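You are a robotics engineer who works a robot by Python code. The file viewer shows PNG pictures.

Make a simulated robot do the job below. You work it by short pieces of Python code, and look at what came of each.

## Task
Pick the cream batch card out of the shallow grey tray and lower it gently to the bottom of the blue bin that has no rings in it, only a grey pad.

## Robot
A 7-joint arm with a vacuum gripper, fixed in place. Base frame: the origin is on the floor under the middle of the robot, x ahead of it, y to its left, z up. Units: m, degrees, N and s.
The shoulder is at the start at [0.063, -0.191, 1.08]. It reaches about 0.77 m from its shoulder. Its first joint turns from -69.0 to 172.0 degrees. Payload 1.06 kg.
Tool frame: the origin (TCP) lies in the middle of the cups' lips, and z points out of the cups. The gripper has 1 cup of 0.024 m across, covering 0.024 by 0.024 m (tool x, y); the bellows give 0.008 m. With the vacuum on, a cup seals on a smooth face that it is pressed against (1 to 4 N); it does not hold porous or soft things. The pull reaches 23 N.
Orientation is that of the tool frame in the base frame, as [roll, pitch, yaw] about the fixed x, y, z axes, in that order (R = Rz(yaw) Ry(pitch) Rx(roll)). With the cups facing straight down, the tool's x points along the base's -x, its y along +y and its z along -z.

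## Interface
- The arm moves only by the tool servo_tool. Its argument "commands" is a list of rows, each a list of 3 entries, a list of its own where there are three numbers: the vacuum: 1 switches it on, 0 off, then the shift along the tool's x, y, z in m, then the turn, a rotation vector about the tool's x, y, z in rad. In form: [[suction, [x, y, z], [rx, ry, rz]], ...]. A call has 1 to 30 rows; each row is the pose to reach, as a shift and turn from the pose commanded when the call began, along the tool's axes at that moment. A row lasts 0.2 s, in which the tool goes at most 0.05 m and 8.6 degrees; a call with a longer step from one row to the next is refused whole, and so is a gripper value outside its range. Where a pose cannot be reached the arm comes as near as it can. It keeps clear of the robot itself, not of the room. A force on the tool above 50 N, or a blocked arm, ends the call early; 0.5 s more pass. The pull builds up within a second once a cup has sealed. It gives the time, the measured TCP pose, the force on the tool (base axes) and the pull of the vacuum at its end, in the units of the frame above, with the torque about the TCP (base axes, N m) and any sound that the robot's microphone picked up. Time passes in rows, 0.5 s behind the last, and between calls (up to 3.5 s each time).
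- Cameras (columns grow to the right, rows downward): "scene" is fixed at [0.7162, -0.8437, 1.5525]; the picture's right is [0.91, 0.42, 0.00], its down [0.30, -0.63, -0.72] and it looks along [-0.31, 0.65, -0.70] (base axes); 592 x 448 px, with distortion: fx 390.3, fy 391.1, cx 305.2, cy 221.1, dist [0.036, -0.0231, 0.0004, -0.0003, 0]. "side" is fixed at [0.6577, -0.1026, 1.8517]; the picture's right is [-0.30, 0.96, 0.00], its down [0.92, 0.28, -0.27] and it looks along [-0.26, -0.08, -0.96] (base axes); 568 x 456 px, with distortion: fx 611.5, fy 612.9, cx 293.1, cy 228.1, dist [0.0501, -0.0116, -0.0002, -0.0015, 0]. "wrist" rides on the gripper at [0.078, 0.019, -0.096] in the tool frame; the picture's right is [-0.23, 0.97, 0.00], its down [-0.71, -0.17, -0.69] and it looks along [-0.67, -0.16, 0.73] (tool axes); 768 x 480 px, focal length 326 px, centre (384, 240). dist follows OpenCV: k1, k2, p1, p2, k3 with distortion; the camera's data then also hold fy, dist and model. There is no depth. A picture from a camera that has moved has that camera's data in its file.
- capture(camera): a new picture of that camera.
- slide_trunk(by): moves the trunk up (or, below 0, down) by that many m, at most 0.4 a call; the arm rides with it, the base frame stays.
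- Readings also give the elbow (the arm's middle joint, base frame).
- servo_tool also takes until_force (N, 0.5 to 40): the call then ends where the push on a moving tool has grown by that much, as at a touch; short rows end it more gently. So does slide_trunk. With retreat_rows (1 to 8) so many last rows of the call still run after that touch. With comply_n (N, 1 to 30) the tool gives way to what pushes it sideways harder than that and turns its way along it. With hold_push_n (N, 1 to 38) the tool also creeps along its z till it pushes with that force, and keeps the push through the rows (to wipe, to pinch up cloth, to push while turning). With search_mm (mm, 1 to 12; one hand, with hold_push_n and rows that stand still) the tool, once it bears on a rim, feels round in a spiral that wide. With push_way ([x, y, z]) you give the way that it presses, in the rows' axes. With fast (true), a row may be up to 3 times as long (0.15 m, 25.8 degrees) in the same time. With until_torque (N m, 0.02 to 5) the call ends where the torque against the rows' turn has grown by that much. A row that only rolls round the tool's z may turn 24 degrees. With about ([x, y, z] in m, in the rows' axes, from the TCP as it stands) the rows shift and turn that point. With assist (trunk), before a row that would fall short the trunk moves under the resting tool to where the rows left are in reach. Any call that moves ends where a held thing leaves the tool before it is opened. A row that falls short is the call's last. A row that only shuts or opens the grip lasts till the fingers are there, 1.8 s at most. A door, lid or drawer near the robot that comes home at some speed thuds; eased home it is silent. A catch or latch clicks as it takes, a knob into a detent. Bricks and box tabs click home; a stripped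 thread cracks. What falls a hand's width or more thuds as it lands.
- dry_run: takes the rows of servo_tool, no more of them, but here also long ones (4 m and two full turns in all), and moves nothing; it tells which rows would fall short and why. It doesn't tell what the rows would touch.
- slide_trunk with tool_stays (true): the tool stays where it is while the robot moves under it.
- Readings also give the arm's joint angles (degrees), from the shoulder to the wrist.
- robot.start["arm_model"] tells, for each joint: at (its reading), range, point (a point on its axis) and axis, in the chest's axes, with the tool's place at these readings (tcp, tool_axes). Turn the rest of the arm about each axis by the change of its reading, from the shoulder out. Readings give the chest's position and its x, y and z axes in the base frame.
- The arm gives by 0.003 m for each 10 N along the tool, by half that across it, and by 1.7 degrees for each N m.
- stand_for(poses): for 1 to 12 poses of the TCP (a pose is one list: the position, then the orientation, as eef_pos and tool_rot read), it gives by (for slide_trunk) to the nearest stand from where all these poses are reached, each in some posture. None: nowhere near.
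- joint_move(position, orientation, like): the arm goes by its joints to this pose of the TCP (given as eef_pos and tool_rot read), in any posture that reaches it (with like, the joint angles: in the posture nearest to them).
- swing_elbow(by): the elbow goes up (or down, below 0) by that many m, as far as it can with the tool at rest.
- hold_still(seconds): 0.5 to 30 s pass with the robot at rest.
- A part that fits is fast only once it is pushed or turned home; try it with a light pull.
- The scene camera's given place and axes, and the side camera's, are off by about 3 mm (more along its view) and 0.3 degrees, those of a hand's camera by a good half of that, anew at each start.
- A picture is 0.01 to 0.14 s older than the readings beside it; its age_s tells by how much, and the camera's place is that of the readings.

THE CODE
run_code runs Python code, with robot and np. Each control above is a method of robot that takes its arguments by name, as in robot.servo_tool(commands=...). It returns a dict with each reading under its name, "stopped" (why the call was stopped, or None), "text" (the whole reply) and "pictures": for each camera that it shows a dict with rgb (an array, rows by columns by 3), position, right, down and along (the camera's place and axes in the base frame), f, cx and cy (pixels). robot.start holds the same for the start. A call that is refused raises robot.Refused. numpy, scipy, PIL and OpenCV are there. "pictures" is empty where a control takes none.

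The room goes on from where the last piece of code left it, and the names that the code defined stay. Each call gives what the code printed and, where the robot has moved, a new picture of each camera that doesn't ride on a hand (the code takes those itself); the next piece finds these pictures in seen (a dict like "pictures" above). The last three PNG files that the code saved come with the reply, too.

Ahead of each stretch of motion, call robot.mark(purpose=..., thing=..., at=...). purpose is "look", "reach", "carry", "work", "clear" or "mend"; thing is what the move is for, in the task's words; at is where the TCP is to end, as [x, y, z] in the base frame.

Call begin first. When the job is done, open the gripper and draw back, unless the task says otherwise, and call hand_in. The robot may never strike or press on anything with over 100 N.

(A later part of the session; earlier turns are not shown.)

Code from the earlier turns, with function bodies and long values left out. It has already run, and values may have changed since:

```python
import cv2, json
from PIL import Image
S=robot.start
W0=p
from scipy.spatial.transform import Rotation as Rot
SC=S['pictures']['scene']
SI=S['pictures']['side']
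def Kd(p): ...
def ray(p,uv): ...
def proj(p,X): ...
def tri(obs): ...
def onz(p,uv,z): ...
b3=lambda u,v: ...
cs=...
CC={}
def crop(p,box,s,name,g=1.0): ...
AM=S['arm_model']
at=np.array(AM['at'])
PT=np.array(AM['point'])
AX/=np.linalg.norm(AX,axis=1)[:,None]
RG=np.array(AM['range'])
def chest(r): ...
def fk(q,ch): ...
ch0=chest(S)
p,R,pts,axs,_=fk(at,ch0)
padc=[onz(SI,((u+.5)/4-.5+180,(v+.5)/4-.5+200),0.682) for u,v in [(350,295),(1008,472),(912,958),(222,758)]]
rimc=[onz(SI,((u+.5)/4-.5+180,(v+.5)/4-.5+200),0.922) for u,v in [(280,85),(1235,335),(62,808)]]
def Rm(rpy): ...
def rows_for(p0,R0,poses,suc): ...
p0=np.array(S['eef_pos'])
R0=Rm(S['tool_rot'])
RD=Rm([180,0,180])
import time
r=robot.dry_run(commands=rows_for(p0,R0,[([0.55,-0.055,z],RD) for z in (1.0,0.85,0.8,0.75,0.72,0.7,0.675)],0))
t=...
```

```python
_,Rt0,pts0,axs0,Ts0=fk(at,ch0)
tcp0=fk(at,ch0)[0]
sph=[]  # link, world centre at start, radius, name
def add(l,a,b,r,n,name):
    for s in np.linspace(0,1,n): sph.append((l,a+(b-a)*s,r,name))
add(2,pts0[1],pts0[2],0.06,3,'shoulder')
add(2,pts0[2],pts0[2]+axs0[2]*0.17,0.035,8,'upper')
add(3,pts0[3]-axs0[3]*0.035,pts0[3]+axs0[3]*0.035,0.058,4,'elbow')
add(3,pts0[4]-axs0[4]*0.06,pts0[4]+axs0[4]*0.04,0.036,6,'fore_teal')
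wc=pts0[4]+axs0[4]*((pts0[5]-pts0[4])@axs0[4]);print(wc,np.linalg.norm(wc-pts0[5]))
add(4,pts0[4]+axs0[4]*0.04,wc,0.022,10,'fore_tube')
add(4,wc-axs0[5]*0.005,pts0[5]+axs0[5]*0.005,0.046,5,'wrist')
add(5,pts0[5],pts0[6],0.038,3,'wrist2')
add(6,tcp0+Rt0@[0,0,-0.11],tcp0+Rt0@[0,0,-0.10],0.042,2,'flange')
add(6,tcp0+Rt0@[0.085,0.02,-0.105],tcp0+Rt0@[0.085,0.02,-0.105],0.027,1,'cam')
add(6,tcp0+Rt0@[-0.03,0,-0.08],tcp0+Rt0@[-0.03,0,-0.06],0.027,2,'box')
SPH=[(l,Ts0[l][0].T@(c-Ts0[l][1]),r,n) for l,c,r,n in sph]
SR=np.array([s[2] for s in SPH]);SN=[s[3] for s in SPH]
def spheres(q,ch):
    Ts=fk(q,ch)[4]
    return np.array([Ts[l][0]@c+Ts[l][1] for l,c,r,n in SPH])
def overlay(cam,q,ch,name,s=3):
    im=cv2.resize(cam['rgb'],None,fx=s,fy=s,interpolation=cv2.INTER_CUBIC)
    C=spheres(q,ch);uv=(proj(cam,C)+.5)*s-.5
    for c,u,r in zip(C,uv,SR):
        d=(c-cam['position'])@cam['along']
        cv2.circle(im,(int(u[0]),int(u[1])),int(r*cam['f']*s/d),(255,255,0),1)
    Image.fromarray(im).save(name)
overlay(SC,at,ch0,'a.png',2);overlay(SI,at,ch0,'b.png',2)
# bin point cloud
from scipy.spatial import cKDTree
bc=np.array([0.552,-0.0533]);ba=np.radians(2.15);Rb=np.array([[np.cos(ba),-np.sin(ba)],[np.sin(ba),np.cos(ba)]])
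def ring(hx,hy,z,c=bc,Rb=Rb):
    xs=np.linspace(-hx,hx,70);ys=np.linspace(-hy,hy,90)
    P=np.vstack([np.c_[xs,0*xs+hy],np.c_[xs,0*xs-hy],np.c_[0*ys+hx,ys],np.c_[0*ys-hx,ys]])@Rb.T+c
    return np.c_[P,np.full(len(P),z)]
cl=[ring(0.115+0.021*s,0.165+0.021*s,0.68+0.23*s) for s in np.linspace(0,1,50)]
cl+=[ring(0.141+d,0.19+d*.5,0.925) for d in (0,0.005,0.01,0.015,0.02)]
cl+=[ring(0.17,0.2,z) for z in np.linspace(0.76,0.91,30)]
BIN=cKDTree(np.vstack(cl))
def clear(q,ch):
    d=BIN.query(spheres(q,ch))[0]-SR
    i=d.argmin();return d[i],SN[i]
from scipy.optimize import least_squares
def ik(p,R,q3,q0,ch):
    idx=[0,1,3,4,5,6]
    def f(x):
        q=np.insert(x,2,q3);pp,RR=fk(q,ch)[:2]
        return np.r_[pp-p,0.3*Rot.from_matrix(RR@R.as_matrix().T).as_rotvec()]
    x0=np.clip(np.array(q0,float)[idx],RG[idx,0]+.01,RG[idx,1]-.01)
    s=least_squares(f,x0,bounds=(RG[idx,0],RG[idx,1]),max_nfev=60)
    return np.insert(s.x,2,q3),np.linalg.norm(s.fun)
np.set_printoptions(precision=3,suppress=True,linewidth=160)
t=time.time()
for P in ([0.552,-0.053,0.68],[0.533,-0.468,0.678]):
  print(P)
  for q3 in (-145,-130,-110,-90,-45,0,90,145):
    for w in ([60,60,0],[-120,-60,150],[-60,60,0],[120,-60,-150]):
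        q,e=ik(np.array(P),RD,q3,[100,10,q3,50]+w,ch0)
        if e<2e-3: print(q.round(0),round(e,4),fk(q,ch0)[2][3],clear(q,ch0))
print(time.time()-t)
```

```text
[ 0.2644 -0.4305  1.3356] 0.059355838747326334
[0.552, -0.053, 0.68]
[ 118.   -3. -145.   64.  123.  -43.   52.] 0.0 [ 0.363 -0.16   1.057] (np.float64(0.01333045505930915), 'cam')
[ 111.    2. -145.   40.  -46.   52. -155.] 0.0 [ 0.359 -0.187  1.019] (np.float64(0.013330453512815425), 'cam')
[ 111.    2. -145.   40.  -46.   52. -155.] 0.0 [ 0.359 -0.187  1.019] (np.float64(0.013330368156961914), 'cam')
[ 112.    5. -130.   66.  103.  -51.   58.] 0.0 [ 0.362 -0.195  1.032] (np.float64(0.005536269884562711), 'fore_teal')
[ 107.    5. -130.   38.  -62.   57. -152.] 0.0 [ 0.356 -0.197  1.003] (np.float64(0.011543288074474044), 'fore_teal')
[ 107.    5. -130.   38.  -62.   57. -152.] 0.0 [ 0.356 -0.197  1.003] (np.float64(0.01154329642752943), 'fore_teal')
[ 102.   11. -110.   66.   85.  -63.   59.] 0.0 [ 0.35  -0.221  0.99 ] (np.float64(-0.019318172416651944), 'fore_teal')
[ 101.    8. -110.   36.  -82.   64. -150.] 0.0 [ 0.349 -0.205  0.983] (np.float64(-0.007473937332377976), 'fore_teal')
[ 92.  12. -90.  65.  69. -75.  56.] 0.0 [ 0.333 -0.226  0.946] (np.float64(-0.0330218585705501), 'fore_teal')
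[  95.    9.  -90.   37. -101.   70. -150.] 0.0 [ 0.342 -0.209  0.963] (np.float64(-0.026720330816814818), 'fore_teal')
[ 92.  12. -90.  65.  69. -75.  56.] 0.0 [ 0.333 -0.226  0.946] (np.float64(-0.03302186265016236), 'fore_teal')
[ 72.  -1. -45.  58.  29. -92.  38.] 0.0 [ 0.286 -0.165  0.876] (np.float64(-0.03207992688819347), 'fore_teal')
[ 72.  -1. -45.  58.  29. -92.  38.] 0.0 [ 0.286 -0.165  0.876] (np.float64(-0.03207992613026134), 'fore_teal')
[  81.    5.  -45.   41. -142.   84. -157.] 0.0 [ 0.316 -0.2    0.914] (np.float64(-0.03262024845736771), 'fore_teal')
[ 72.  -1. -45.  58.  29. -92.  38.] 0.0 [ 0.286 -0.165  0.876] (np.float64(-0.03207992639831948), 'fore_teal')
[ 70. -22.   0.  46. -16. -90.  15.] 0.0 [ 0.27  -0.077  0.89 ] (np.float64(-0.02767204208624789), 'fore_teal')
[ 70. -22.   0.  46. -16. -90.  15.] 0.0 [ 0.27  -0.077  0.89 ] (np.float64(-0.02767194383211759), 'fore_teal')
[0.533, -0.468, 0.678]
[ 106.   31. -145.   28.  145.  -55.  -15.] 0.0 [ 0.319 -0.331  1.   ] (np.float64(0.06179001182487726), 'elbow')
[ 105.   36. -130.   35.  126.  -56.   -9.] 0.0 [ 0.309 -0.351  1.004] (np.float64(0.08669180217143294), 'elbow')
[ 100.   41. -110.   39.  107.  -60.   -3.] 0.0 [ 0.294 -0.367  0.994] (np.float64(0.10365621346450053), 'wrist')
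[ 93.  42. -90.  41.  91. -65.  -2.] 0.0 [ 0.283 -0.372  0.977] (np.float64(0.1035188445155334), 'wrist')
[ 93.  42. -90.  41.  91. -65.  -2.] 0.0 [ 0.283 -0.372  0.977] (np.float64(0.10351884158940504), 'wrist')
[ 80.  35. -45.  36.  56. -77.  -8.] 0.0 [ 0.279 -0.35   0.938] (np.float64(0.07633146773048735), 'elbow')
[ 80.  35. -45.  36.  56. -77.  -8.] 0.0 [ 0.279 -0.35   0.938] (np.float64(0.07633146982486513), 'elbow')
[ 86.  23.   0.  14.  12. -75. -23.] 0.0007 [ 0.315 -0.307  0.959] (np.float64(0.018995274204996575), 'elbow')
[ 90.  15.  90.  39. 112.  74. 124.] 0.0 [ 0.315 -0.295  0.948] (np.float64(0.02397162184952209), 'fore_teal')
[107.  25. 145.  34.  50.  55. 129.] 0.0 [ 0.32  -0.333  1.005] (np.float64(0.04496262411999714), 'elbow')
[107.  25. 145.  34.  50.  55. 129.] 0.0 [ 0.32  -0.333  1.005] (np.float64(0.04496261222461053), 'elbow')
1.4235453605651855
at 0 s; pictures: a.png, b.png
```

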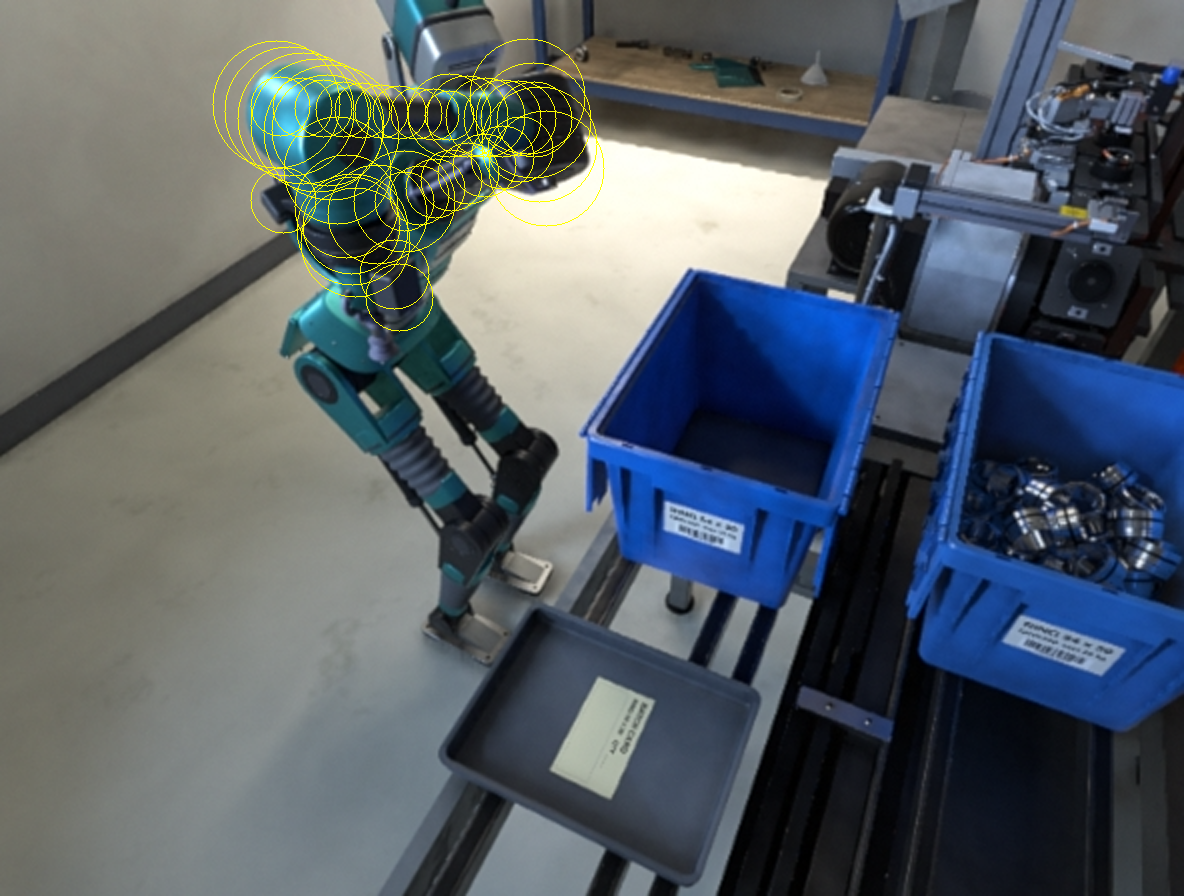

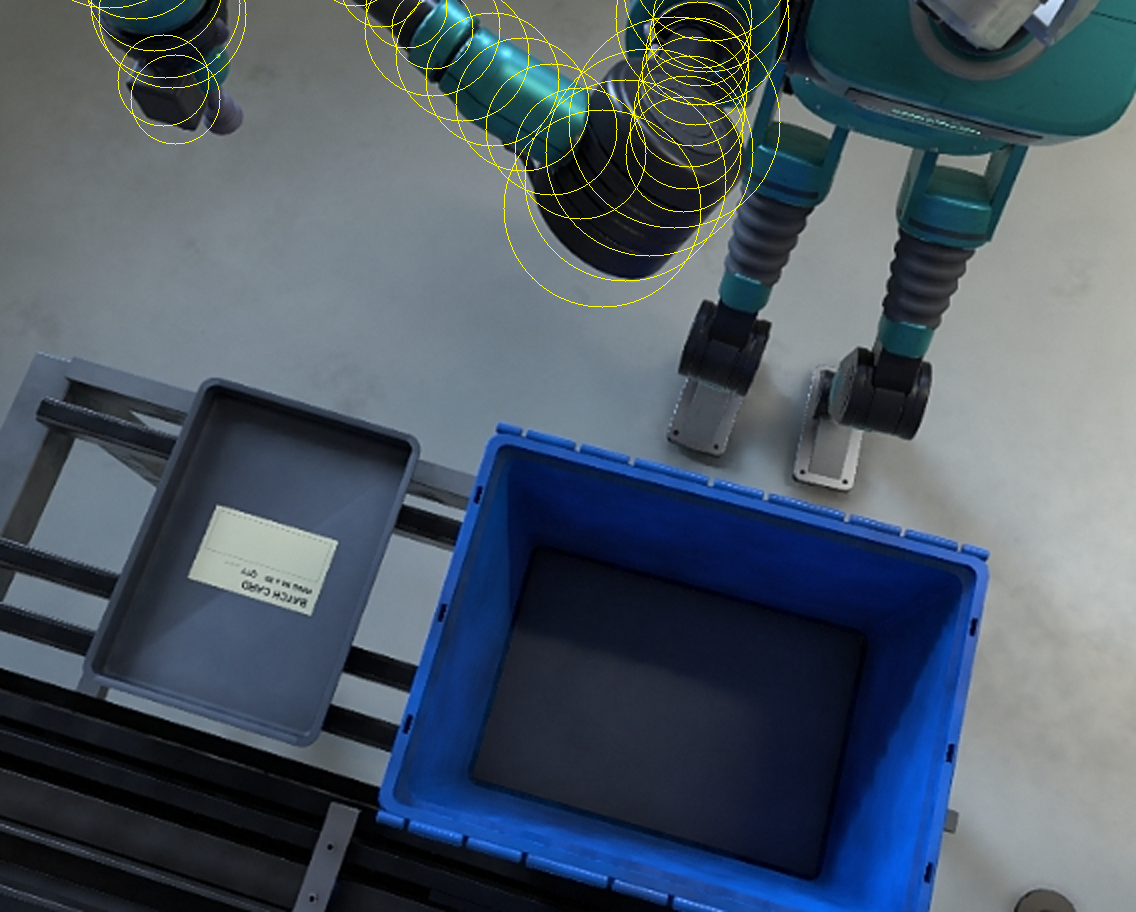

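```python
t=time.time()
xs=np.arange(0.45,0.76,0.03)
print('     ',xs)
for z in np.arange(1.3,0.35,-0.08):
    print(round(z,2),[robot.stand_for(poses=[[float(x),-0.19,float(z),180,0,180]]).get('by') for x in xs])
print(time.time()-t)
```

```text
[0.45 0.48 0.51 0.54 0.57 0.6  0.63 0.66 0.69 0.72 0.75]
1.3 [0.1, 0.1, None, None, None, None, None, None, None, None, None]
1.22 [0.1, 0.1, 0.1, 0.1, None, None, None, None, None, None, None]
1.14 [0.0, 0.0, 0.0, 0.0, 0.0, None, None, None, None, None, None]
1.06 [0.0, 0.0, 0.0, 0.0, 0.0, 0.0, None, None, None, None, None]
0.98 [0.0, 0.0, 0.0, 0.0, 0.0, 0.0, None, None, None, None, None]
0.9 [0.0, 0.0, 0.0, 0.0, -0.1, -0.1, -0.1, None, None, None, None]
0.82 [0.0, 0.0, 0.0, -0.1, -0.2, -0.2, -0.2, None, None, None, None]
0.74 [0.0, 0.0, 0.0, -0.1, -0.2, -0.3, -0.3, -0.3, None, None, None]
0.66 [0.0, 0.0, -0.1, -0.2, -0.2, -0.3, -0.3, -0.3, -0.3, None, None]
0.58 [-0.1, -0.1, -0.2, -0.2, -0.3, -0.3, -0.3, -0.3, -0.3, None, None]
0.5 [-0.1, -0.2, -0.2, -0.3, -0.3, -0.3, -0.3, -0.3, -0.3, None, None]
0.42 [-0.2, -0.2, -0.3, -0.3, -0.3, -0.3, -0.3, -0.3, None, None, None]
16.332050800323486
at 0 s; pictures: scene, side
```

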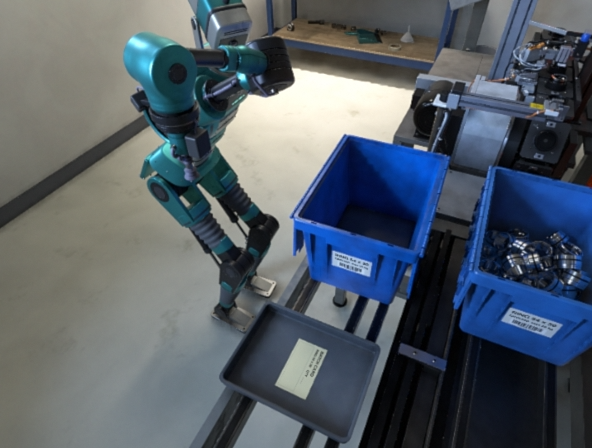

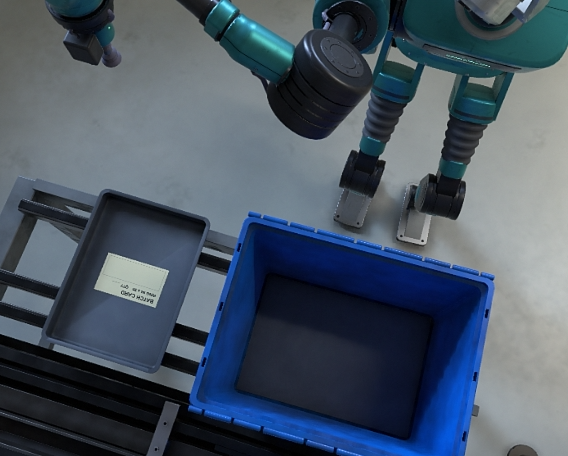

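```python
def clear_all(q,ch):
    d=BIN.query(spheres(q,ch))[0]-SR
    o={}
    for n,x in zip(SN,d): o[n]=min(o.get(n,9),x)
    return {k:int(v*1000) for k,v in o.items() if v<0.06}
for x in (0.55,0.575,0.6):
  for y in (-0.13,-0.09,-0.05,0.0):
    for q3,w in ((-140,[120,-45,50]),(-140,[-46,52,-155]),(140,[50,50,130]),(140,[-120,-45,0])):
        q,e=ik(np.array([x,y,0.68]),RD,q3,[110,0,q3,50]+w,ch0)
        if e<1e-3: print(x,y,q.round(0),clear_all(q,ch0))
```

```text
0.55 -0.13 [ 118.   12. -140.   73.  110.  -43.   53.] {'fore_teal': 17, 'fore_tube': 23, 'wrist': 30, 'flange': 55, 'cam': 8}
0.55 -0.13 [ 112.   14. -140.   48.  -54.   50. -158.] {'elbow': 39, 'fore_teal': 1, 'fore_tube': 7, 'wrist': -1, 'flange': 55, 'cam': 8}
0.55 -0.09 [ 118.    6. -140.   70.  112.  -44.   55.] {'elbow': 56, 'fore_teal': 17, 'fore_tube': 24, 'wrist': 30, 'cam': 9}
0.55 -0.09 [ 111.    9. -140.   45.  -53.   52. -155.] {'elbow': 30, 'fore_teal': 22, 'fore_tube': 39, 'wrist': 39, 'cam': 9}
0.55 -0.05 [ 116.   -0. -140.   65.  115.  -45.   56.] {'elbow': 50, 'fore_teal': 15, 'fore_tube': 24, 'wrist': 31, 'cam': 11}
0.55 -0.05 [ 110.    3. -140.   40.  -52.   53. -153.] {'elbow': 22, 'fore_teal': 20, 'fore_tube': 39, 'cam': 11}
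0.55 0.0 [ 114.   -8. -140.   56.  120.  -48.   55.] {'elbow': 38, 'fore_teal': 9, 'fore_tube': 20, 'wrist': 34, 'cam': 13}
0.55 0.0 [ 106.   -5. -140.   29.  -50.   57. -152.] {'elbow': 10, 'fore_teal': 9, 'fore_tube': 33, 'wrist': 57, 'cam': 13}
0.575 -0.13 [ 115.    7. -140.   61.  118.  -46.   43.] {'elbow': 47, 'fore_teal': 21, 'fore_tube': 35, 'wrist': 54, 'flange': 54, 'cam': 33, 'box': 43}
0.575 -0.13 [ 108.   11. -140.   35.  -48.   55. -165.] {'elbow': 22, 'fore_teal': 0, 'fore_tube': 11, 'wrist': -4, 'flange': 54, 'cam': 33, 'box': 43}
0.575 -0.13 [115. -21. 140.  61.  61.  46. 151.] {'elbow': 53, 'fore_teal': 20, 'fore_tube': 31, 'wrist': 2, 'flange': 54, 'cam': 33, 'box': 43}
0.575 -0.09 [ 114.    2. -140.   57.  120.  -48.   45.] {'elbow': 40, 'fore_teal': 20, 'fore_tube': 34, 'cam': 34, 'box': 41}
0.575 -0.09 [ 107.    5. -140.   31.  -48.   57. -162.] {'elbow': 14, 'fore_teal': 13, 'fore_tube': 39, 'wrist': 35, 'cam': 34, 'box': 41}
0.575 -0.05 [ 112.   -4. -140.   50.  123.  -50.   45.] {'elbow': 32, 'fore_teal': 16, 'fore_tube': 30, 'wrist': 58, 'flange': 58, 'cam': 36, 'box': 40}
0.575 -0.05 [ 104.   -1. -140.   23.  -47.   60. -162.] {'elbow': 6, 'fore_teal': 5, 'fore_tube': 36, 'wrist': 44, 'flange': 58, 'cam': 36, 'box': 40}
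0.575 0.0 [ 107.  -14. -140.   35.  127.  -56.   42.] {'elbow': 17, 'fore_teal': 2, 'fore_tube': 17, 'wrist': 33, 'flange': 56, 'cam': 38, 'box': 38}
0.6 -0.13 [ 110.    1. -140.   42.  127.  -53.   31.] {'elbow': 23, 'fore_teal': 20, 'fore_tube': 38, 'wrist': 37, 'wrist2': 43, 'flange': 36, 'cam': 58, 'box': 18}
0.6 -0.13 [110. -14. 140.  41.  51.  52. 163.] {'elbow': 28, 'fore_teal': 21, 'fore_tube': 25, 'wrist': -3, 'wrist2': 43, 'flange': 36, 'cam': 58, 'box': 18}
0.6 -0.13 [  99.  -15.  140.    9. -143.  -64.   10.] {'elbow': 11, 'fore_teal': -14, 'fore_tube': 21, 'wrist': 39, 'wrist2': 43, 'flange': 36, 'cam': 58, 'box': 18}
0.6 -0.09 [ 108.   -5. -140.   34.  129.  -56.   32.] {'elbow': 14, 'fore_teal': 13, 'fore_tube': 33, 'wrist': 36, 'wrist2': 41, 'flange': 35, 'cam': 59, 'box': 16}
0.6 -0.09 [107. -15. 140.  33.  47.  55. 171.] {'elbow': 21, 'fore_teal': 14, 'fore_tube': 38, 'wrist': 33, 'wrist2': 41, 'flange': 35, 'cam': 59, 'box': 16}
at 0 s; pictures: none, as the robot has not moved
```

```python
RY=Rm([180,0,150])
for fam,q3,w in (('A',145,[50,50,130]),('B',-143,[120,-45,50])):
  for x,y in ((0.555,-0.12),(0.565,-0.12),(0.575,-0.12),(0.575,-0.10),(0.585,-0.10),(0.585,-0.11),(0.595,-0.11)):
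    print(fam,x,y)
    for z in (0.68,0.8,0.88,0.97):
        q,e=ik(np.array([x,y,z]),RD,q3,[120,0,q3,50]+w,ch0)
        print('   ',z,q.round(0),round(e,4),clear_all(q,ch0))
for q3,w in ((135,[50,50,130]),(-130,[120,-45,50])):
    qa,e=ik(np.array([0.533,-0.468,0.76]),RD,q3,[110,30,q3,50]+w,ch0)
    print(qa.round(0),e)
    for s in np.linspace(0,1,11):
        q=at+(qa-at)*s;p,R,pp=fk(q,ch0)[:3]
        print(round(s,1),p,'tilt',np.degrees(np.arccos(-R[2,2])).round(0),'elbow',pp[3],clear(q,ch0))
```

```text
A 0.555 -0.12
    0.68 [119. -23. 145.  69.  61.  42. 148.] 0.0013 {'fore_teal': 20, 'fore_tube': 30, 'wrist': 14, 'cam': 14}
    0.8 [135. -23. 145.  74.  54.  54. 150.] 0.0248 {'fore_tube': 59, 'wrist': 32, 'cam': 46, 'box': 53}
    0.88 [145. -23. 145.  76.  49.  63. 152.] 0.0289 {}
    0.97 [155. -23. 145.  75.  44.  72. 154.] 0.0229 {}
A 0.565 -0.12
    0.68 [118. -21. 145.  64.  58.  43. 151.] 0.0 {'fore_teal': 22, 'fore_tube': 34, 'wrist': 13, 'cam': 23, 'box': 52}
    0.8 [134. -23. 145.  72.  53.  54. 151.] 0.0174 {'wrist': 35, 'cam': 50, 'box': 49}
    0.88 [144. -23. 145.  74.  49.  63. 153.] 0.0217 {'box': 56}
    0.97 [155. -23. 145.  73.  44.  72. 155.] 0.0159 {}
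A 0.575 -0.12
    0.68 [117. -19. 145.  59.  54.  45. 155.] 0.0 {'elbow': 57, 'fore_teal': 24, 'fore_tube': 38, 'wrist': 10, 'cam': 33, 'box': 42}
    0.8 [134. -23. 145.  71.  53.  54. 152.] 0.01 {'wrist': 37, 'cam': 53, 'box': 45}
    0.88 [144. -23. 145.  73.  48.  62. 154.] 0.0143 {'box': 52}
    0.97 [154. -23. 145.  72.  44.  71. 156.] 0.0087 {}
A 0.575 -0.1
    0.68 [116. -21. 145.  57.  53.  45. 159.] 0.0 {'elbow': 56, 'fore_teal': 23, 'fore_tube': 37, 'wrist': 28, 'cam': 34, 'box': 42}
    0.8 [132. -23. 145.  66.  51.  56. 157.] 0.0172 {'wrist': 49, 'flange': 55, 'box': 37}
    0.88 [142. -23. 145.  67.  47.  65. 158.] 0.0223 {'box': 44}
    0.97 [152. -23. 145.  66.  43.  74. 160.] 0.0169 {}
A 0.585 -0.1
    0.68 [114. -18. 145.  50.  49.  48. 163.] 0.0 {'elbow': 46, 'fore_teal': 25, 'fore_tube': 39, 'wrist': 26, 'wrist2': 57, 'flange': 50, 'cam': 44, 'box': 32}
    0.8 [132. -23. 145.  65.  50.  56. 158.] 0.0094 {'wrist': 51, 'wrist2': 58, 'flange': 52, 'box': 34}
    0.88 [141. -23. 145.  66.  47.  65. 159.] 0.0145 {'box': 41}
    0.97 [151. -23. 145.  65.  43.  74. 161.] 0.0093 {}
A 0.585 -0.11
    0.68 [114. -17. 145.  51.  49.  47. 161.] 0.0 {'elbow': 47, 'fore_teal': 26, 'fore_tube': 40, 'wrist': 17, 'wrist2': 57, 'flange': 50, 'cam': 43, 'box': 32}
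    0.8 [133. -23. 145.  67.  52.  55. 155.] 0.0061 {'wrist': 45, 'flange': 56, 'box': 38}
    0.88 [142. -23. 145.  69.  48.  63. 157.] 0.0109 {'box': 45}
    0.97 [152. -23. 145.  68.  43.  72. 159.] 0.0055 {}
A 0.595 -0.11
    0.68 [111. -14. 145.  42.  45.  51. 166.] 0.0 {'elbow': 34, 'fore_teal': 23, 'fore_tube': 41, 'wrist': 15, 'wrist2': 47, 'flange': 40, 'cam': 53, 'box': 22}
    0.8 [132. -23. 145.  66.  51.  55. 157.] 0.0 {'wrist': 47, 'wrist2': 58, 'flange': 51, 'box': 33}
    0.88 [142. -23. 145.  67.  47.  63. 158.] 0.0032 {'box': 42}
    0.97 [151. -22. 145.  66.  43.  72. 160.] 0.0 {}
B 0.555 -0.12
    0.68 [ 119.    8. -143.   70.  116.  -42.   50.] 0.0 {'fore_teal': 21, 'fore_tube': 29, 'wrist': 38, 'cam': 13}
    0.8 [ 137.   11. -143.   84.  123.  -48.   50.] 0.0 {'cam': 24}
    0.88 [ 148.   11. -143.   86.  133.  -54.   45.] 0.0 {'cam': 55}
    0.97 [ 158.    9. -143.   82.  143.  -64.   39.] 0.0 {}
B 0.565 -0.12
    0.68 [ 117.    6. -143.   65.  119.  -44.   46.] 0.0 {'elbow': 56, 'fore_teal': 22, 'fore_tube': 33, 'wrist': 51, 'cam': 23, 'box': 52}
    0.8 [ 136.   10. -143.   80.  126.  -49.   47.] 0.0 {'cam': 34}
    0.88 [ 147.   10. -143.   82.  134.  -55.   43.] 0.0 {}
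    0.97 [ 157.    8. -143.   78.  143.  -65.   37.] 0.0 {}
B 0.575 -0.12
    0.68 [ 116.    4. -143.   59.  123.  -45.   42.] 0.0 {'elbow': 49, 'fore_teal': 23, 'fore_tube': 37, 'cam': 33, 'box': 42}
    0.8 [ 135.    9. -143.   75.  128.  -50.   44.] 0.0 {'cam': 44, 'box': 53}
    0.88 [ 145.    9. -143.   78.  135.  -57.   41.] 0.0 {}
    0.97 [ 155.    7. -143.   74.  144.  -67.   36.] 0.0 {}
B 0.575 -0.1
    0.68 [ 115.    2. -143.   57.  124.  -46.   43.] 0.0 {'elbow': 46, 'fore_teal': 22, 'fore_tube': 36, 'cam': 34, 'box': 42}
    0.8 [ 135.    6. -143.   74.  129.  -51.   45.] 0.0 {'cam': 45, 'box': 52}
    0.88 [ 145.    6. -143.   76.  137.  -57.   42.] 0.0 {}
    0.97 [ 155.    4. -143.   72.  146.  -67.   37.] 0.0 {}
B 0.585 -0.1
    0.68 [ 113.   -0. -143.   50.  127.  -49.   38.] 0.0 {'elbow': 37, 'fore_teal': 23, 'fore_tube': 37, 'wrist': 51, 'wrist2': 57, 'flange': 50, 'cam': 44, 'box': 32}
    0.8 [ 133.    4. -143.   69.  131.  -52.   42.] 0.0 {'cam': 55, 'box': 42}
    0.88 [ 144.    5. -143.   72.  138.  -58.   40.] 0.0 {'box': 53}
    0.97 [ 153.    3. -143.   68.  146.  -68.   35.] 0.0 {}
B 0.585 -0.11
    0.68 [ 114.    1. -143.   52.  126.  -48.   38.] 0.0 {'elbow': 39, 'fore_teal': 24, 'fore_tube': 38, 'wrist': 51, 'wrist2': 57, 'flange': 50, 'cam': 43, 'box': 32}
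    0.8 [ 133.    6. -143.   70.  130.  -52.   42.] 0.0 {'cam': 54, 'box': 43}
    0.88 [ 144.    6. -143.   72.  137.  -58.   39.] 0.0 {'box': 53}
    0.97 [ 153.    5. -143.   69.  145.  -68.   35.] 0.0 {}
B 0.595 -0.11
    0.68 [ 111.   -1. -143.   43.  130.  -51.   33.] 0.0 {'elbow': 27, 'fore_teal': 21, 'fore_tube': 38, 'wrist': 41, 'wrist2': 47, 'flange': 40, 'cam': 53, 'box': 22}
    0.8 [ 132.    4. -143.   65.  132.  -54.   39.] 0.0 {'wrist2': 58, 'flange': 51, 'box': 33}
    0.88 [ 142.    5. -143.   68.  138.  -60.   37.] 0.0 {'box': 44}
    0.97 [ 151.    4. -143.   64.  146.  -70.   33.] 0.0 {}
[123.  17. 135.  58.  56.  56. 119.] 1.189634891942162e-11
0.0 [ 0.321 -0.449  1.153] tilt 0.0 elbow [ 0.322 -0.177  1.233] (np.float64(0.2289382030999207), 'elbow')
0.1 [ 0.34  -0.471  1.114] tilt 6.0 elbow [ 0.33  -0.191  1.22 ] (np.float64(0.2123698896896712), 'elbow')
0.2 [ 0.359 -0.488  1.073] tilt 11.0 elbow [ 0.337 -0.205  1.206] (np.float64(0.1959467801398565), 'elbow')
0.3 [ 0.379 -0.501  1.03 ] tilt 14.0 elbow [ 0.342 -0.218  1.192] (np.float64(0.1798171799873079), 'elbow')
0.4 [ 0.399 -0.51   0.985] tilt 16.0 elbow [ 0.346 -0.231  1.177] (np.float64(0.16412157268225083), 'elbow')
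0.5 [ 0.419 -0.513  0.94 ] tilt 16.0 elbow [ 0.349 -0.243  1.161] (np.float64(0.14899725253515259), 'elbow')
0.6 [ 0.44  -0.51   0.896] tilt 15.0 elbow [ 0.351 -0.255  1.146] (np.float64(0.1345772476299709), 'elbow')
0.7 [ 0.462 -0.504  0.854] tilt 13.0 elbow [ 0.351 -0.266  1.131] (np.float64(0.12095251313109007), 'elbow')
0.8 [ 0.485 -0.493  0.817] tilt 10.0 elbow [ 0.35  -0.277  1.115] (np.float64(0.10827359207285825), 'elbow')
0.9 [ 0.508 -0.481  0.785] tilt 5.0 elbow [ 0.349 -0.288  1.101] (np.float64(0.0967417799509327), 'elbow')
1.0 [ 0.533 -0.468  0.76 ] tilt 0.0 elbow [ 0.346 -0.297  1.086] (np.float64(0.08670946855935888), 'elbow')
[ 121.   48. -130.   59.  113.  -60.    4.] 5.720771727671893e-13
0.0 [ 0.321 -0.449  1.153] tilt 0.0 elbow [ 0.322 -0.177  1.233] (np.float64(0.2289382030999207), 'elbow')
0.1 [ 0.264 -0.526  1.26 ] tilt 35.0 elbow [ 0.325 -0.201  1.229] (np.float64(0.23015616466265942), 'elbow')
0.2 [ 0.212 -0.53   1.404] tilt 70.0 elbow [ 0.327 -0.222  1.222] (np.float64(0.23158460700949174), 'elbow')
0.3 [ 0.206 -0.451  1.545] tilt 106.0 elbow [ 0.33  -0.242  1.211] (np.float64(0.2281894698451585), 'upper')
0.4 [ 0.273 -0.316  1.631] tilt 141.0 elbow [ 0.332 -0.261  1.198] (np.float64(0.2156641783268362), 'elbow')
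0.5 [ 0.407 -0.178  1.623] tilt 170.0 elbow [ 0.333 -0.281  1.181] (np.float64(0.187909755885504), 'elbow')
0.6 [ 0.569 -0.093  1.507] tilt 142.0 elbow [ 0.332 -0.302  1.161] (np.float64(0.16076827432336716), 'elbow')
0.7 [ 0.698 -0.094  1.309] tilt 106.0 elbow [ 0.327 -0.325  1.139] (np.float64(0.14184665889789483), 'elbow')
0.8 [ 0.742 -0.181  1.079] tilt 70.0 elbow [ 0.318 -0.349  1.116] (np.float64(0.10333185153244592), 'cam')
0.9 [ 0.681 -0.321  0.881] tilt 35.0 elbow [ 0.303 -0.375  1.093] (np.float64(0.04905047094005675), 'cam')
1.0 [ 0.533 -0.468  0.76 ] tilt 0.0 elbow [ 0.281 -0.401  1.073] (np.float64(0.10445902578387635), 'wrist')
at 0 s; pictures: none, as the robot has not moved
```

```python
path=[[0.533,-0.468,0.76],[0.533,-0.468,0.678],[0.545,-0.455,0.90],[0.57,-0.38,0.98],[0.59,-0.25,0.985],[0.595,-0.15,0.975],[0.595,-0.13,0.93],[0.595,-0.125,0.86],[0.592,-0.115,0.78],[0.585,-0.10,0.70],[0.585,-0.10,0.678]]
print(robot.dry_run(commands=rows_for(p0,R0,[(p,RD) for p in path],0))['text'])
def chd(dz):
    # guess of the chest after the trunk has moved by dz
    Rr=Rot.from_euler('y',-dz*60,degrees=True).as_matrix()
    return ch0[0]+[-0.3*dz,0,dz],Rr@ch0[1]
for dz in (0.02,0,-0.03):
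  print(dz)
  for p in path:
    for q3 in (145,):
        q,e=ik(np.array(p),RD,q3,[120,0,q3,50,50,50,130],chd(dz))
        print('   ',p,q.round(0),round(e,4),clear_all(q,chd(dz)))
for q3 in (147,140,135,130,125,120):
    q,e=ik(np.array(path[-1]),RD,q3,[120,0,q3,50,50,50,130],ch0);print(q.round(0),round(e,4),clear_all(q,ch0))
```

```text
every row is in reach
0.02
    [0.533, -0.468, 0.76] [119.  23. 145.  48.  43.  54. 126.] 0.0 {}
    [0.533, -0.468, 0.678] [ 97.  27. 145.  21.  51.  58. 134.] 0.0069 {}
    [0.545, -0.455, 0.9] [141.  21. 145.  56.  27.  62. 133.] 0.0 {}
    [0.57, -0.38, 0.98] [149.  12. 145.  58.  25.  69. 141.] 0.0 {}
    [0.59, -0.25, 0.985] [150.  -6. 145.  65.  34.  69. 149.] 0.0 {}
    [0.595, -0.15, 0.975] [148. -18. 145.  66.  41.  70. 157.] 0.0 {}
    [0.595, -0.13, 0.93] [144. -21. 145.  67.  45.  65. 157.] 0.0 {}
    [0.595, -0.125, 0.86] [136. -21. 145.  66.  48.  59. 156.] 0.0 {'box': 39}
    [0.592, -0.115, 0.78] [125. -20. 145.  60.  50.  53. 158.] 0.0 {'fore_tube': 59, 'wrist': 31, 'wrist2': 59, 'flange': 53, 'cam': 59, 'box': 34}
    [0.585, -0.1, 0.7] [111. -16. 145.  44.  46.  50. 166.] 0.0 {'elbow': 59, 'fore_teal': 35, 'fore_tube': 49, 'wrist': 27, 'wrist2': 58, 'flange': 52, 'cam': 46, 'box': 33}
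    [0.585, -0.1, 0.678] [105. -13. 145.  33.  42.  52. 171.] 0.0 {'elbow': 36, 'fore_teal': 14, 'fore_tube': 31, 'wrist': 24, 'wrist2': 56, 'flange': 50, 'cam': 44, 'box': 31}
0
    [0.533, -0.468, 0.76] [126.  22. 145.  55.  41.  52. 125.] 0.0 {}
    [0.533, -0.468, 0.678] [107.  25. 145.  34.  50.  55. 129.] 0.0 {'elbow': 44}
    [0.545, -0.455, 0.9] [146.  21. 145.  58.  24.  62. 133.] 0.0 {}
    [0.57, -0.38, 0.98] [153.  11. 145.  59.  23.  71. 142.] 0.0 {}
    [0.59, -0.25, 0.985] [154.  -6. 145.  66.  33.  70. 149.] 0.0 {}
    [0.595, -0.15, 0.975] [152. -18. 145.  67.  41.  72. 156.] 0.0 {}
    [0.595, -0.13, 0.93] [148. -21. 145.  69.  45.  67. 156.] 0.0 {}
    [0.595, -0.125, 0.86] [140. -22. 145.  70.  49.  60. 155.] 0.0 {'box': 39}
    [0.592, -0.115, 0.78] [130. -22. 145.  66.  52.  53. 156.] 0.0 {'wrist': 33, 'wrist2': 59, 'flange': 53, 'cam': 59, 'box': 34}
    [0.585, -0.1, 0.7] [118. -20. 145.  55.  51.  48. 161.] 0.0 {'fore_teal': 38, 'fore_tube': 52, 'wrist': 29, 'wrist2': 58, 'flange': 52, 'cam': 46, 'box': 33}
    [0.585, -0.1, 0.678] [113. -18. 145.  49.  48.  48. 163.] 0.0 {'elbow': 44, 'fore_teal': 24, 'fore_tube': 38, 'wrist': 26, 'wrist2': 56, 'flange': 50, 'cam': 44, 'box': 31}
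-0.03
    [0.533, -0.468, 0.76] [135.  22. 145.  62.  37.  51. 124.] 0.0 {}
    [0.533, -0.468, 0.678] [119.  22. 145.  51.  48.  50. 122.] 0.0 {'elbow': 38}
    [0.545, -0.455, 0.9] [153.  21. 145.  61.  20.  64. 134.] 0.0 {}
    [0.57, -0.38, 0.98] [159.  11. 145.  60.  21.  73. 142.] 0.0 {}
    [0.59, -0.25, 0.985] [160.  -6. 145.  67.  31.  73. 150.] 0.0 {}
    [0.595, -0.15, 0.975] [158. -19. 145.  68.  39.  74. 156.] 0.0 {}
    [0.595, -0.13, 0.93] [154. -22. 145.  72.  44.  69. 156.] 0.0 {}
    [0.595, -0.125, 0.86] [147. -23. 145.  72.  48.  62. 154.] 0.0038 {'box': 36}
    [0.592, -0.115, 0.78] [136. -23. 145.  69.  52.  55. 154.] 0.0067 {'fore_tube': 58, 'wrist': 30, 'wrist2': 53, 'flange': 47, 'box': 28}
    [0.585, -0.1, 0.7] [126. -23. 145.  64.  54.  49. 156.] 0.0041 {'elbow': 59, 'fore_teal': 39, 'fore_tube': 53, 'wrist': 29, 'wrist2': 54, 'flange': 48, 'cam': 49, 'box': 30}
    [0.585, -0.1, 0.678] [123. -23. 145.  62.  55.  46. 156.] 0.0 {'elbow': 47, 'fore_teal': 26, 'fore_tube': 40, 'wrist': 29, 'wrist2': 56, 'flange': 50, 'cam': 44, 'box': 31}
[114. -17. 147.  48.  46.  47. 165.] 0.0 {'elbow': 45, 'fore_teal': 25, 'fore_tube': 39, 'wrist': 26, 'wrist2': 56, 'flange': 50, 'cam': 44, 'box': 31}
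[113. -20. 140.  50.  55.  49. 161.] 0.0 {'elbow': 42, 'fore_teal': 20, 'fore_tube': 34, 'wrist': 27, 'wrist2': 56, 'flange': 50, 'cam': 44, 'box': 31}
[111. -22. 135.  51.  61.  51. 159.] 0.0 {'elbow': 39, 'fore_teal': 16, 'fore_tube': 30, 'wrist': 28, 'wrist2': 56, 'flange': 50, 'cam': 44, 'box': 31}
[110. -23. 130.  51.  65.  53. 158.] 0.0016 {'elbow': 34, 'fore_teal': 10, 'fore_tube': 27, 'wrist': 28, 'wrist2': 55, 'flange': 48, 'cam': 45, 'box': 30}
[107. -23. 125.  48.  69.  55. 159.] 0.005 {'elbow': 28, 'fore_teal': 5, 'fore_tube': 24, 'wrist': 27, 'wrist2': 51, 'flange': 45, 'cam': 48, 'box': 27}
[105. -23. 120.  46.  73.  58. 159.] 0.0076 {'elbow': 23, 'fore_teal': 0, 'fore_tube': 22, 'wrist': 27, 'wrist2': 49, 'flange': 42, 'cam': 51, 'box': 24}
at 0 s; pictures: scene, side
```

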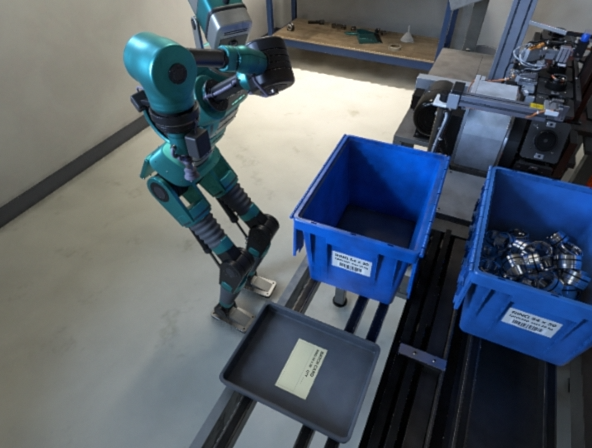

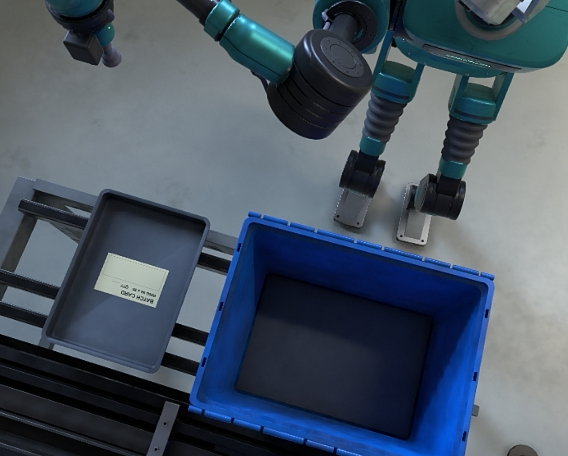

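```python
RP=Rm([180,0,-163])
hov=np.array([0.533,-0.468,0.725])
qa,e=ik(hov,RP,143,[120,22,143,50,45,55,110],ch0);print(qa,e)
print(min(clear(at+(qa-at)*s,ch0) for s in np.linspace(0,1,21)),min(fk(at+(qa-at)*s,ch0)[0][2] for s in np.linspace(0,1,21)))
robot.mark(purpose='reach',thing='cream batch card',at=[0.533,-0.468,0.681])
r=robot.joint_move(position=hov.tolist(),orientation=[180,0,-163],like=[float(x) for x in qa])
print(r['text'])
W1=robot.capture(camera='wrist')['pictures']['wrist']
im=W1['rgb'].copy()
for u in proj(W1,np.array(list(CC.values())+[np.mean(list(CC.values()),0)])): cv2.circle(im,(int(round(u[0])),int(round(u[1]))),3,(255,0,0),1)
Image.fromarray(im).resize((1536,960),Image.BICUBIC).save('w.png')
```

```text
[118.731  21.499 143.     50.038  48.406  52.847 106.501] 1.483014606370158e-09
(np.float64(0.07206539883970539), 'elbow') 0.7250000002576535
clock: 2.3
eef_pos: [0.5327, -0.4692, 0.7229]
tool_rot: [179.9, -0.1, -163.1]
force: [0.8, 0.7, 0.2]
torque: [-0.02, 0.0, 0.01]
pull: 0.2
joint angles: [117.5, 20.3, 140.3, 50.1, 52.3, 54.0, 105.3]
elbow: [0.338, -0.3141, 1.058]
trunk travel left (down, up): [-0.374, 0.118]
chest position: [0.0456, 0.0001, 1.0905]
chest axes: [[0.8865, 0.0, -0.4627], [0.0, 1.0, 0.0001], [0.4627, -0.0001, 0.8865]]
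at 2 s; pictures: scene, side, w.png
```

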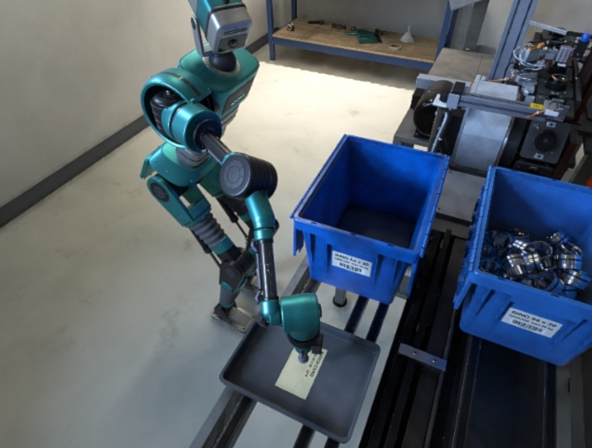

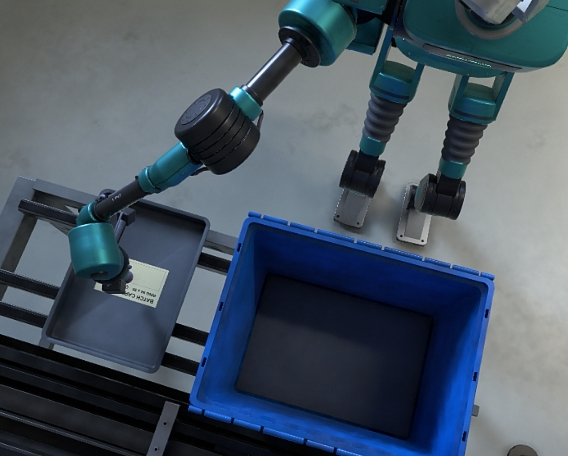

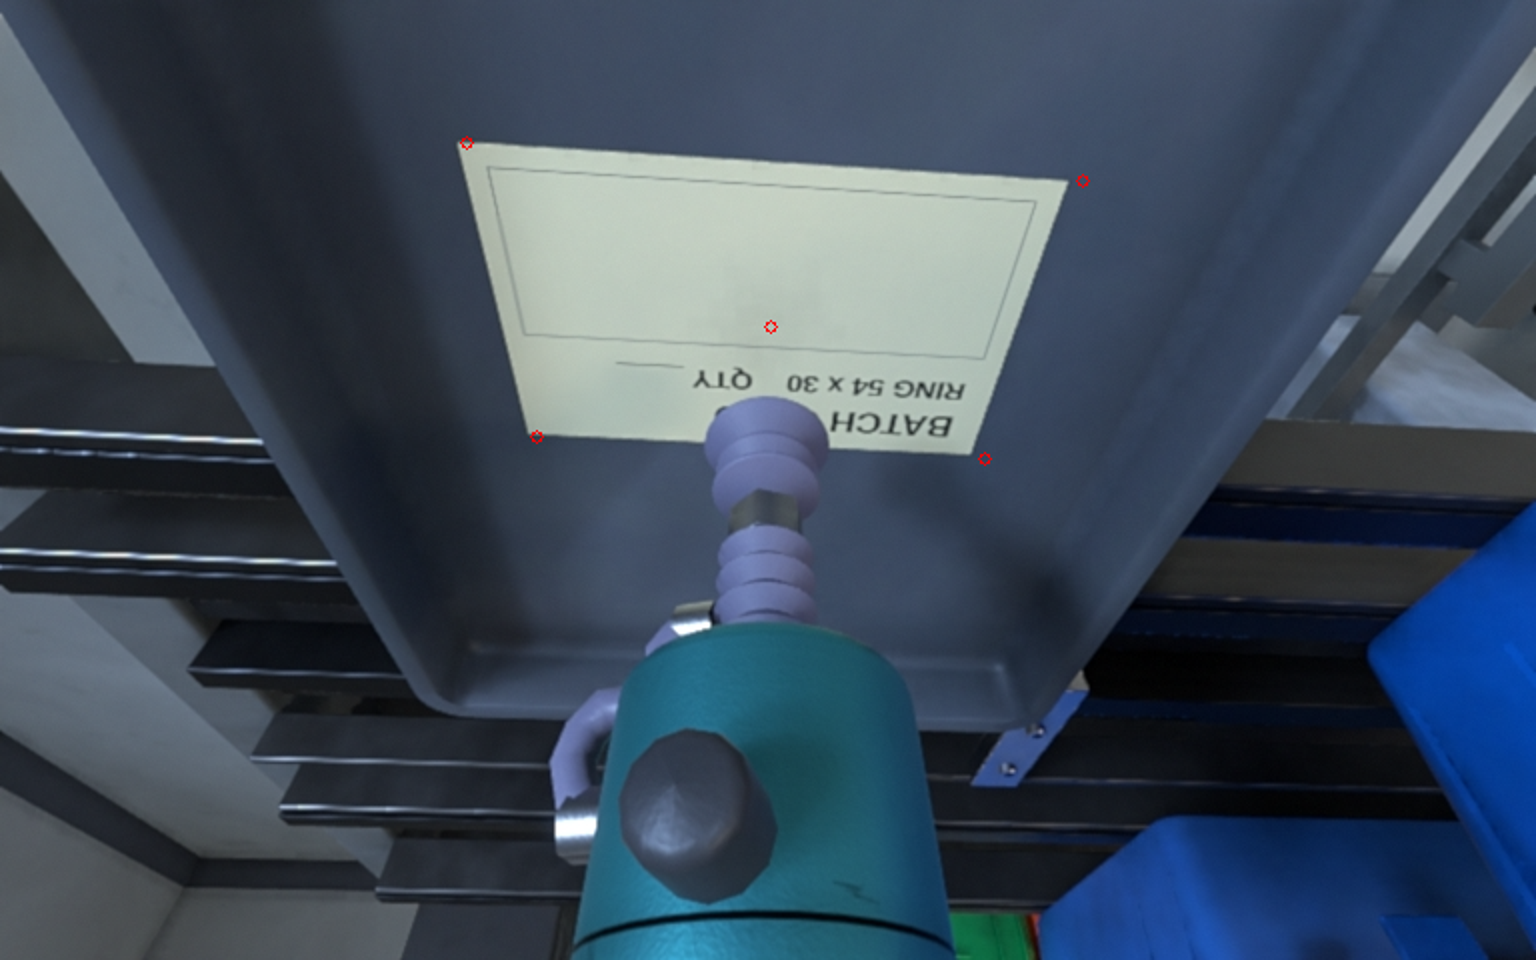

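```python
b2=lambda u,v:((u+.5)/2-.5,(v+.5)/2-.5)
w1={'A':(1068,181),'B':(972,454),'C':(529,434),'D':(458,142)}
C2={k:tri([(SC,b3(*cs[k][0])),(SI,b3(*cs[k][1])),(W0,cs[k][2])]+[(W1,b2(*w1[k]))]*4)[0] for k in w1}
cc=np.mean(list(C2.values()),0);print({k:v.round(4) for k,v in C2.items()},cc.round(4).tolist())
pc=np.array(r['eef_pos']);Rc=Rm(r['tool_rot'])
zs=list(np.arange(0.718,0.687,-0.005))+list(np.arange(0.685,0.6705,-0.002))
poses=[(np.r_[pc[:2]+(cc[:2]-pc[:2])*min(1,(i+1)/5),z],RP) for i,z in enumerate(zs)]
rows=rows_for(pc,Rc,poses,1)
for i in range(4): rows[i][0]=0
d=robot.dry_run(commands=rows);print(d['text'])
if 'every' in d['text']:
    r=robot.servo_tool(commands=rows,until_force=2.5);print(r['text'],r['stopped'])
    print(clear_all(r['joint angles'],chest(r)))
    Image.fromarray(robot.capture(camera='wrist')['pictures']['wrist']['rgb']).save('w.png')
```

```text
{'A': array([ 0.496, -0.407,  0.679]), 'B': array([ 0.571, -0.406,  0.679]), 'C': array([ 0.57 , -0.531,  0.68 ]), 'D': array([ 0.495, -0.531,  0.681])} [0.5331, -0.4691, 0.6799]
every row is in reach
clock: 5.3
eef_pos: [0.5348, -0.4663, 0.6819]
tool_rot: [-179.8, -0.1, -163.1]
force: [-0.3, -0.4, 0.8]
torque: [0.01, -0.02, 0.01]
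pull: 8.6
joint angles: [104.3, 17.1, 125.3, 41.8, 74.4, 59.7, 104.4]
elbow: [0.3282, -0.3017, 0.9996]
joints allow a turn about the tool's z of: [70.0, -280.0]
trunk travel left (down, up): [-0.375, 0.118]
chest position: [0.0446, -0.0009, 1.089]
chest axes: [[0.886, 0.0, -0.4638], [0.0, 1.0, 0.0], [0.4638, 0.0, 0.886]]
stopped in row 12: the force on the tool changed by as much as was asked; the commanded pose now lies on the row's line, as far along as the tool got stopped in row 12: the force on the tool changed by as much as was asked; the commanded pose now lies on the row's line, as far along as the tool got
{'elbow': 26, 'fore_teal': 53}
at 5 s; pictures: scene, side, w.png
```

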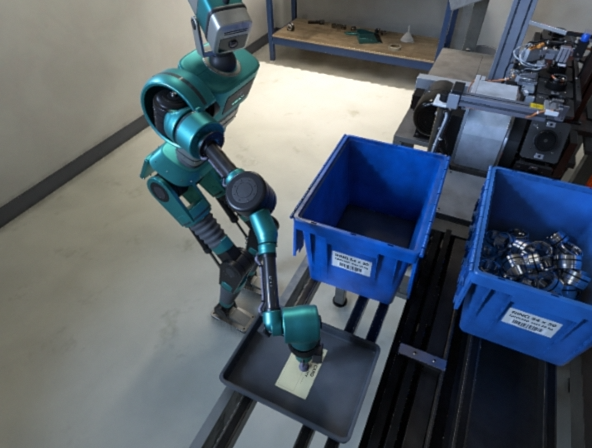

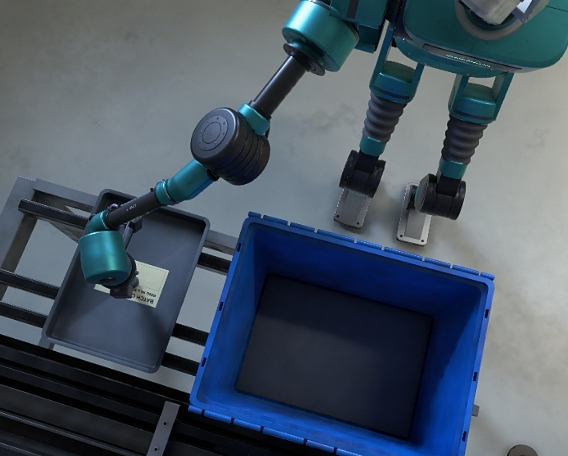

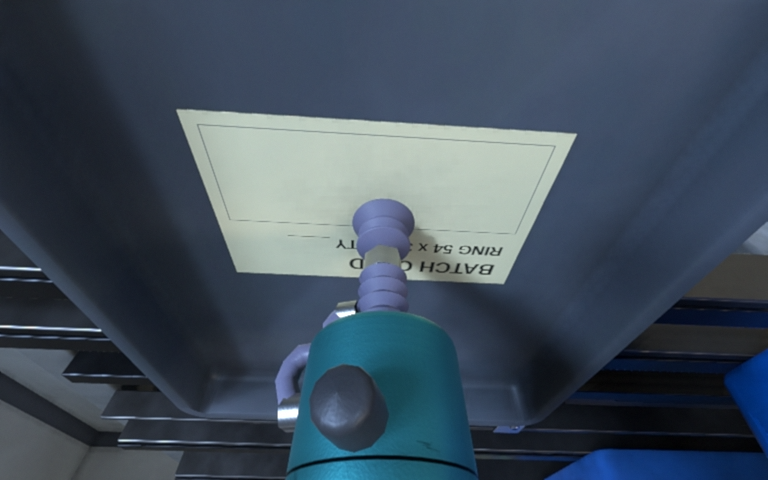

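```python
from scipy.interpolate import CubicSpline, PchipInterpolator
def smooth(wps,vmax=0.04,a0=0.008,a1=0.012):
    wps=np.array(wps,float);s=np.r_[0,np.cumsum(np.linalg.norm(np.diff(wps,axis=0),axis=1))]
    P=PchipInterpolator(s,wps)(np.linspace(0,s[-1],500));L=np.r_[0,np.cumsum(np.linalg.norm(np.diff(P,axis=0),axis=1))]
    for n in range(2,31):
        st=np.minimum(np.minimum(vmax,a0*np.arange(1,n+1)),a1*np.arange(n,0,-1))
        if st.sum()>=L[-1]: break
    u=np.cumsum(st)*L[-1]/st.sum()
    return np.array([np.interp(u,L,P[:,k]) for k in range(3)]).T
pcmd=np.array([0.5334,-0.4679,0.682]);RB=Rm([180,0,-161])
P=smooth([pcmd,[0.5334,-0.4679,0.73],[0.54,-0.455,0.85],[0.555,-0.41,0.94],[0.575,-0.33,0.978],[0.588,-0.23,0.98],[0.595,-0.14,0.965]])
print(P)
RR=[Rm([180,0,-163+2*(i+1)/len(P)]) for i in range(len(P))]
rows=rows_for(pcmd,RP,list(zip(P,RR)),1)
print(robot.dry_run(commands=rows)['text'])
print(robot.dry_run(commands=rows+rows_for(pcmd,RP,[([0.595,y,0.965],RB) for y in (-0.12,-0.11,-0.10,-0.09,-0.07,-0.03,0.02)],1))['text'])
print(robot.dry_run(commands=rows+rows_for(pcmd,RP,[(p,RB) for p in path[6:]+[[0.585,y,0.678] for y in (-0.08,-0.06,-0.04,0.0)]],1))['text'])
ch=chest(r)
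for p in P[::2]:
    o=[]
    for q3 in (125,110,90,60,20):
        q,e=ik(p,RP,q3,[120,10,q3,50,70,60,104],ch);o.append((q3,int(q[1]),round(e,3),int(1000*clear(q,ch)[0])))
    print(p,[tuple(float(v) for v in x) for x in o])
```

```text
[[ 0.533 -0.468  0.69 ]
 [ 0.533 -0.468  0.705]
 [ 0.533 -0.468  0.727]
 [ 0.534 -0.467  0.757]
 [ 0.536 -0.464  0.795]
 [ 0.538 -0.458  0.832]
 [ 0.542 -0.45   0.868]
 [ 0.547 -0.436  0.903]
 [ 0.553 -0.416  0.934]
 [ 0.561 -0.388  0.957]
 [ 0.57  -0.355  0.973]
 [ 0.577 -0.318  0.978]
 [ 0.582 -0.281  0.979]
 [ 0.587 -0.244  0.98 ]
 [ 0.59  -0.206  0.979]
 [ 0.593 -0.173  0.973]
 [ 0.594 -0.151  0.968]
 [ 0.595 -0.14   0.965]]
every row is in reach
would fall short: row 23, 24, 25 (row 23: joint 2, 3 at its end (1 is at the shoulder); short by 0.02 m and 0.0 degrees; another posture of the arm reaches the last pose; with assist the robot looks for a place from which the rows are in reach)
every row is in reach
[ 0.533 -0.468  0.69 ] [(125.0, 16.0, 0.0, 25.0), (110.0, 12.0, 0.0, 18.0), (90.0, 12.0, 0.0, 16.0), (60.0, 18.0, 0.0, 32.0), (20.0, 30.0, 0.045, 69.0)]
[ 0.533 -0.468  0.727] [(125.0, 13.0, 0.0, 41.0), (110.0, 8.0, 0.0, 18.0), (90.0, 7.0, 0.0, 6.0), (60.0, 14.0, 0.0, 19.0), (20.0, 31.0, 0.038, 84.0)]
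[ 0.536 -0.464  0.795] [(125.0, 10.0, 0.0, 92.0), (110.0, 5.0, 0.0, 53.0), (90.0, 3.0, 0.0, 14.0), (60.0, 10.0, 0.0, 12.0), (20.0, 33.0, 0.03, 113.0)]
[ 0.542 -0.45   0.868] [(125.0, 8.0, 0.0, 148.0), (110.0, 2.0, 0.0, 105.0), (90.0, 0.0, 0.0, 48.0), (60.0, 6.0, 0.0, 16.0), (20.0, 33.0, 0.033, 145.0)]
[ 0.553 -0.416  0.934] [(125.0, 3.0, 0.0, 142.0), (110.0, -2.0, 0.0, 142.0), (90.0, -5.0, 0.0, 90.0), (60.0, 0.0, 0.0, 23.0), (20.0, 24.0, 0.031, 74.0)]
[ 0.57  -0.355  0.973] [(125.0, -3.0, 0.0, 116.0), (110.0, -9.0, 0.0, 116.0), (90.0, -12.0, 0.0, 114.0), (60.0, -7.0, 0.0, 42.0), (20.0, 19.0, 0.04, 105.0)]
[ 0.582 -0.281  0.979] [(125.0, -13.0, 0.0, 89.0), (110.0, -18.0, 0.0, 89.0), (90.0, -21.0, 0.0, 89.0), (60.0, -16.0, 0.0, 47.0), (20.0, 11.0, 0.045, 91.0)]
[ 0.59  -0.206  0.979] [(125.0, -22.0, 0.0, 94.0), (110.0, -22.0, 0.014, 93.0), (90.0, -22.0, 0.021, 93.0), (60.0, -22.0, 0.008, 53.0), (20.0, 2.0, 0.045, 91.0)]
[ 0.594 -0.151  0.968] [(125.0, -22.0, 0.017, 92.0), (110.0, -22.0, 0.029, 87.0), (90.0, -22.0, 0.033, 86.0), (60.0, -22.0, 0.024, 58.0), (20.0, -3.0, 0.039, 75.0)]
at 5 s; pictures: scene, side
```

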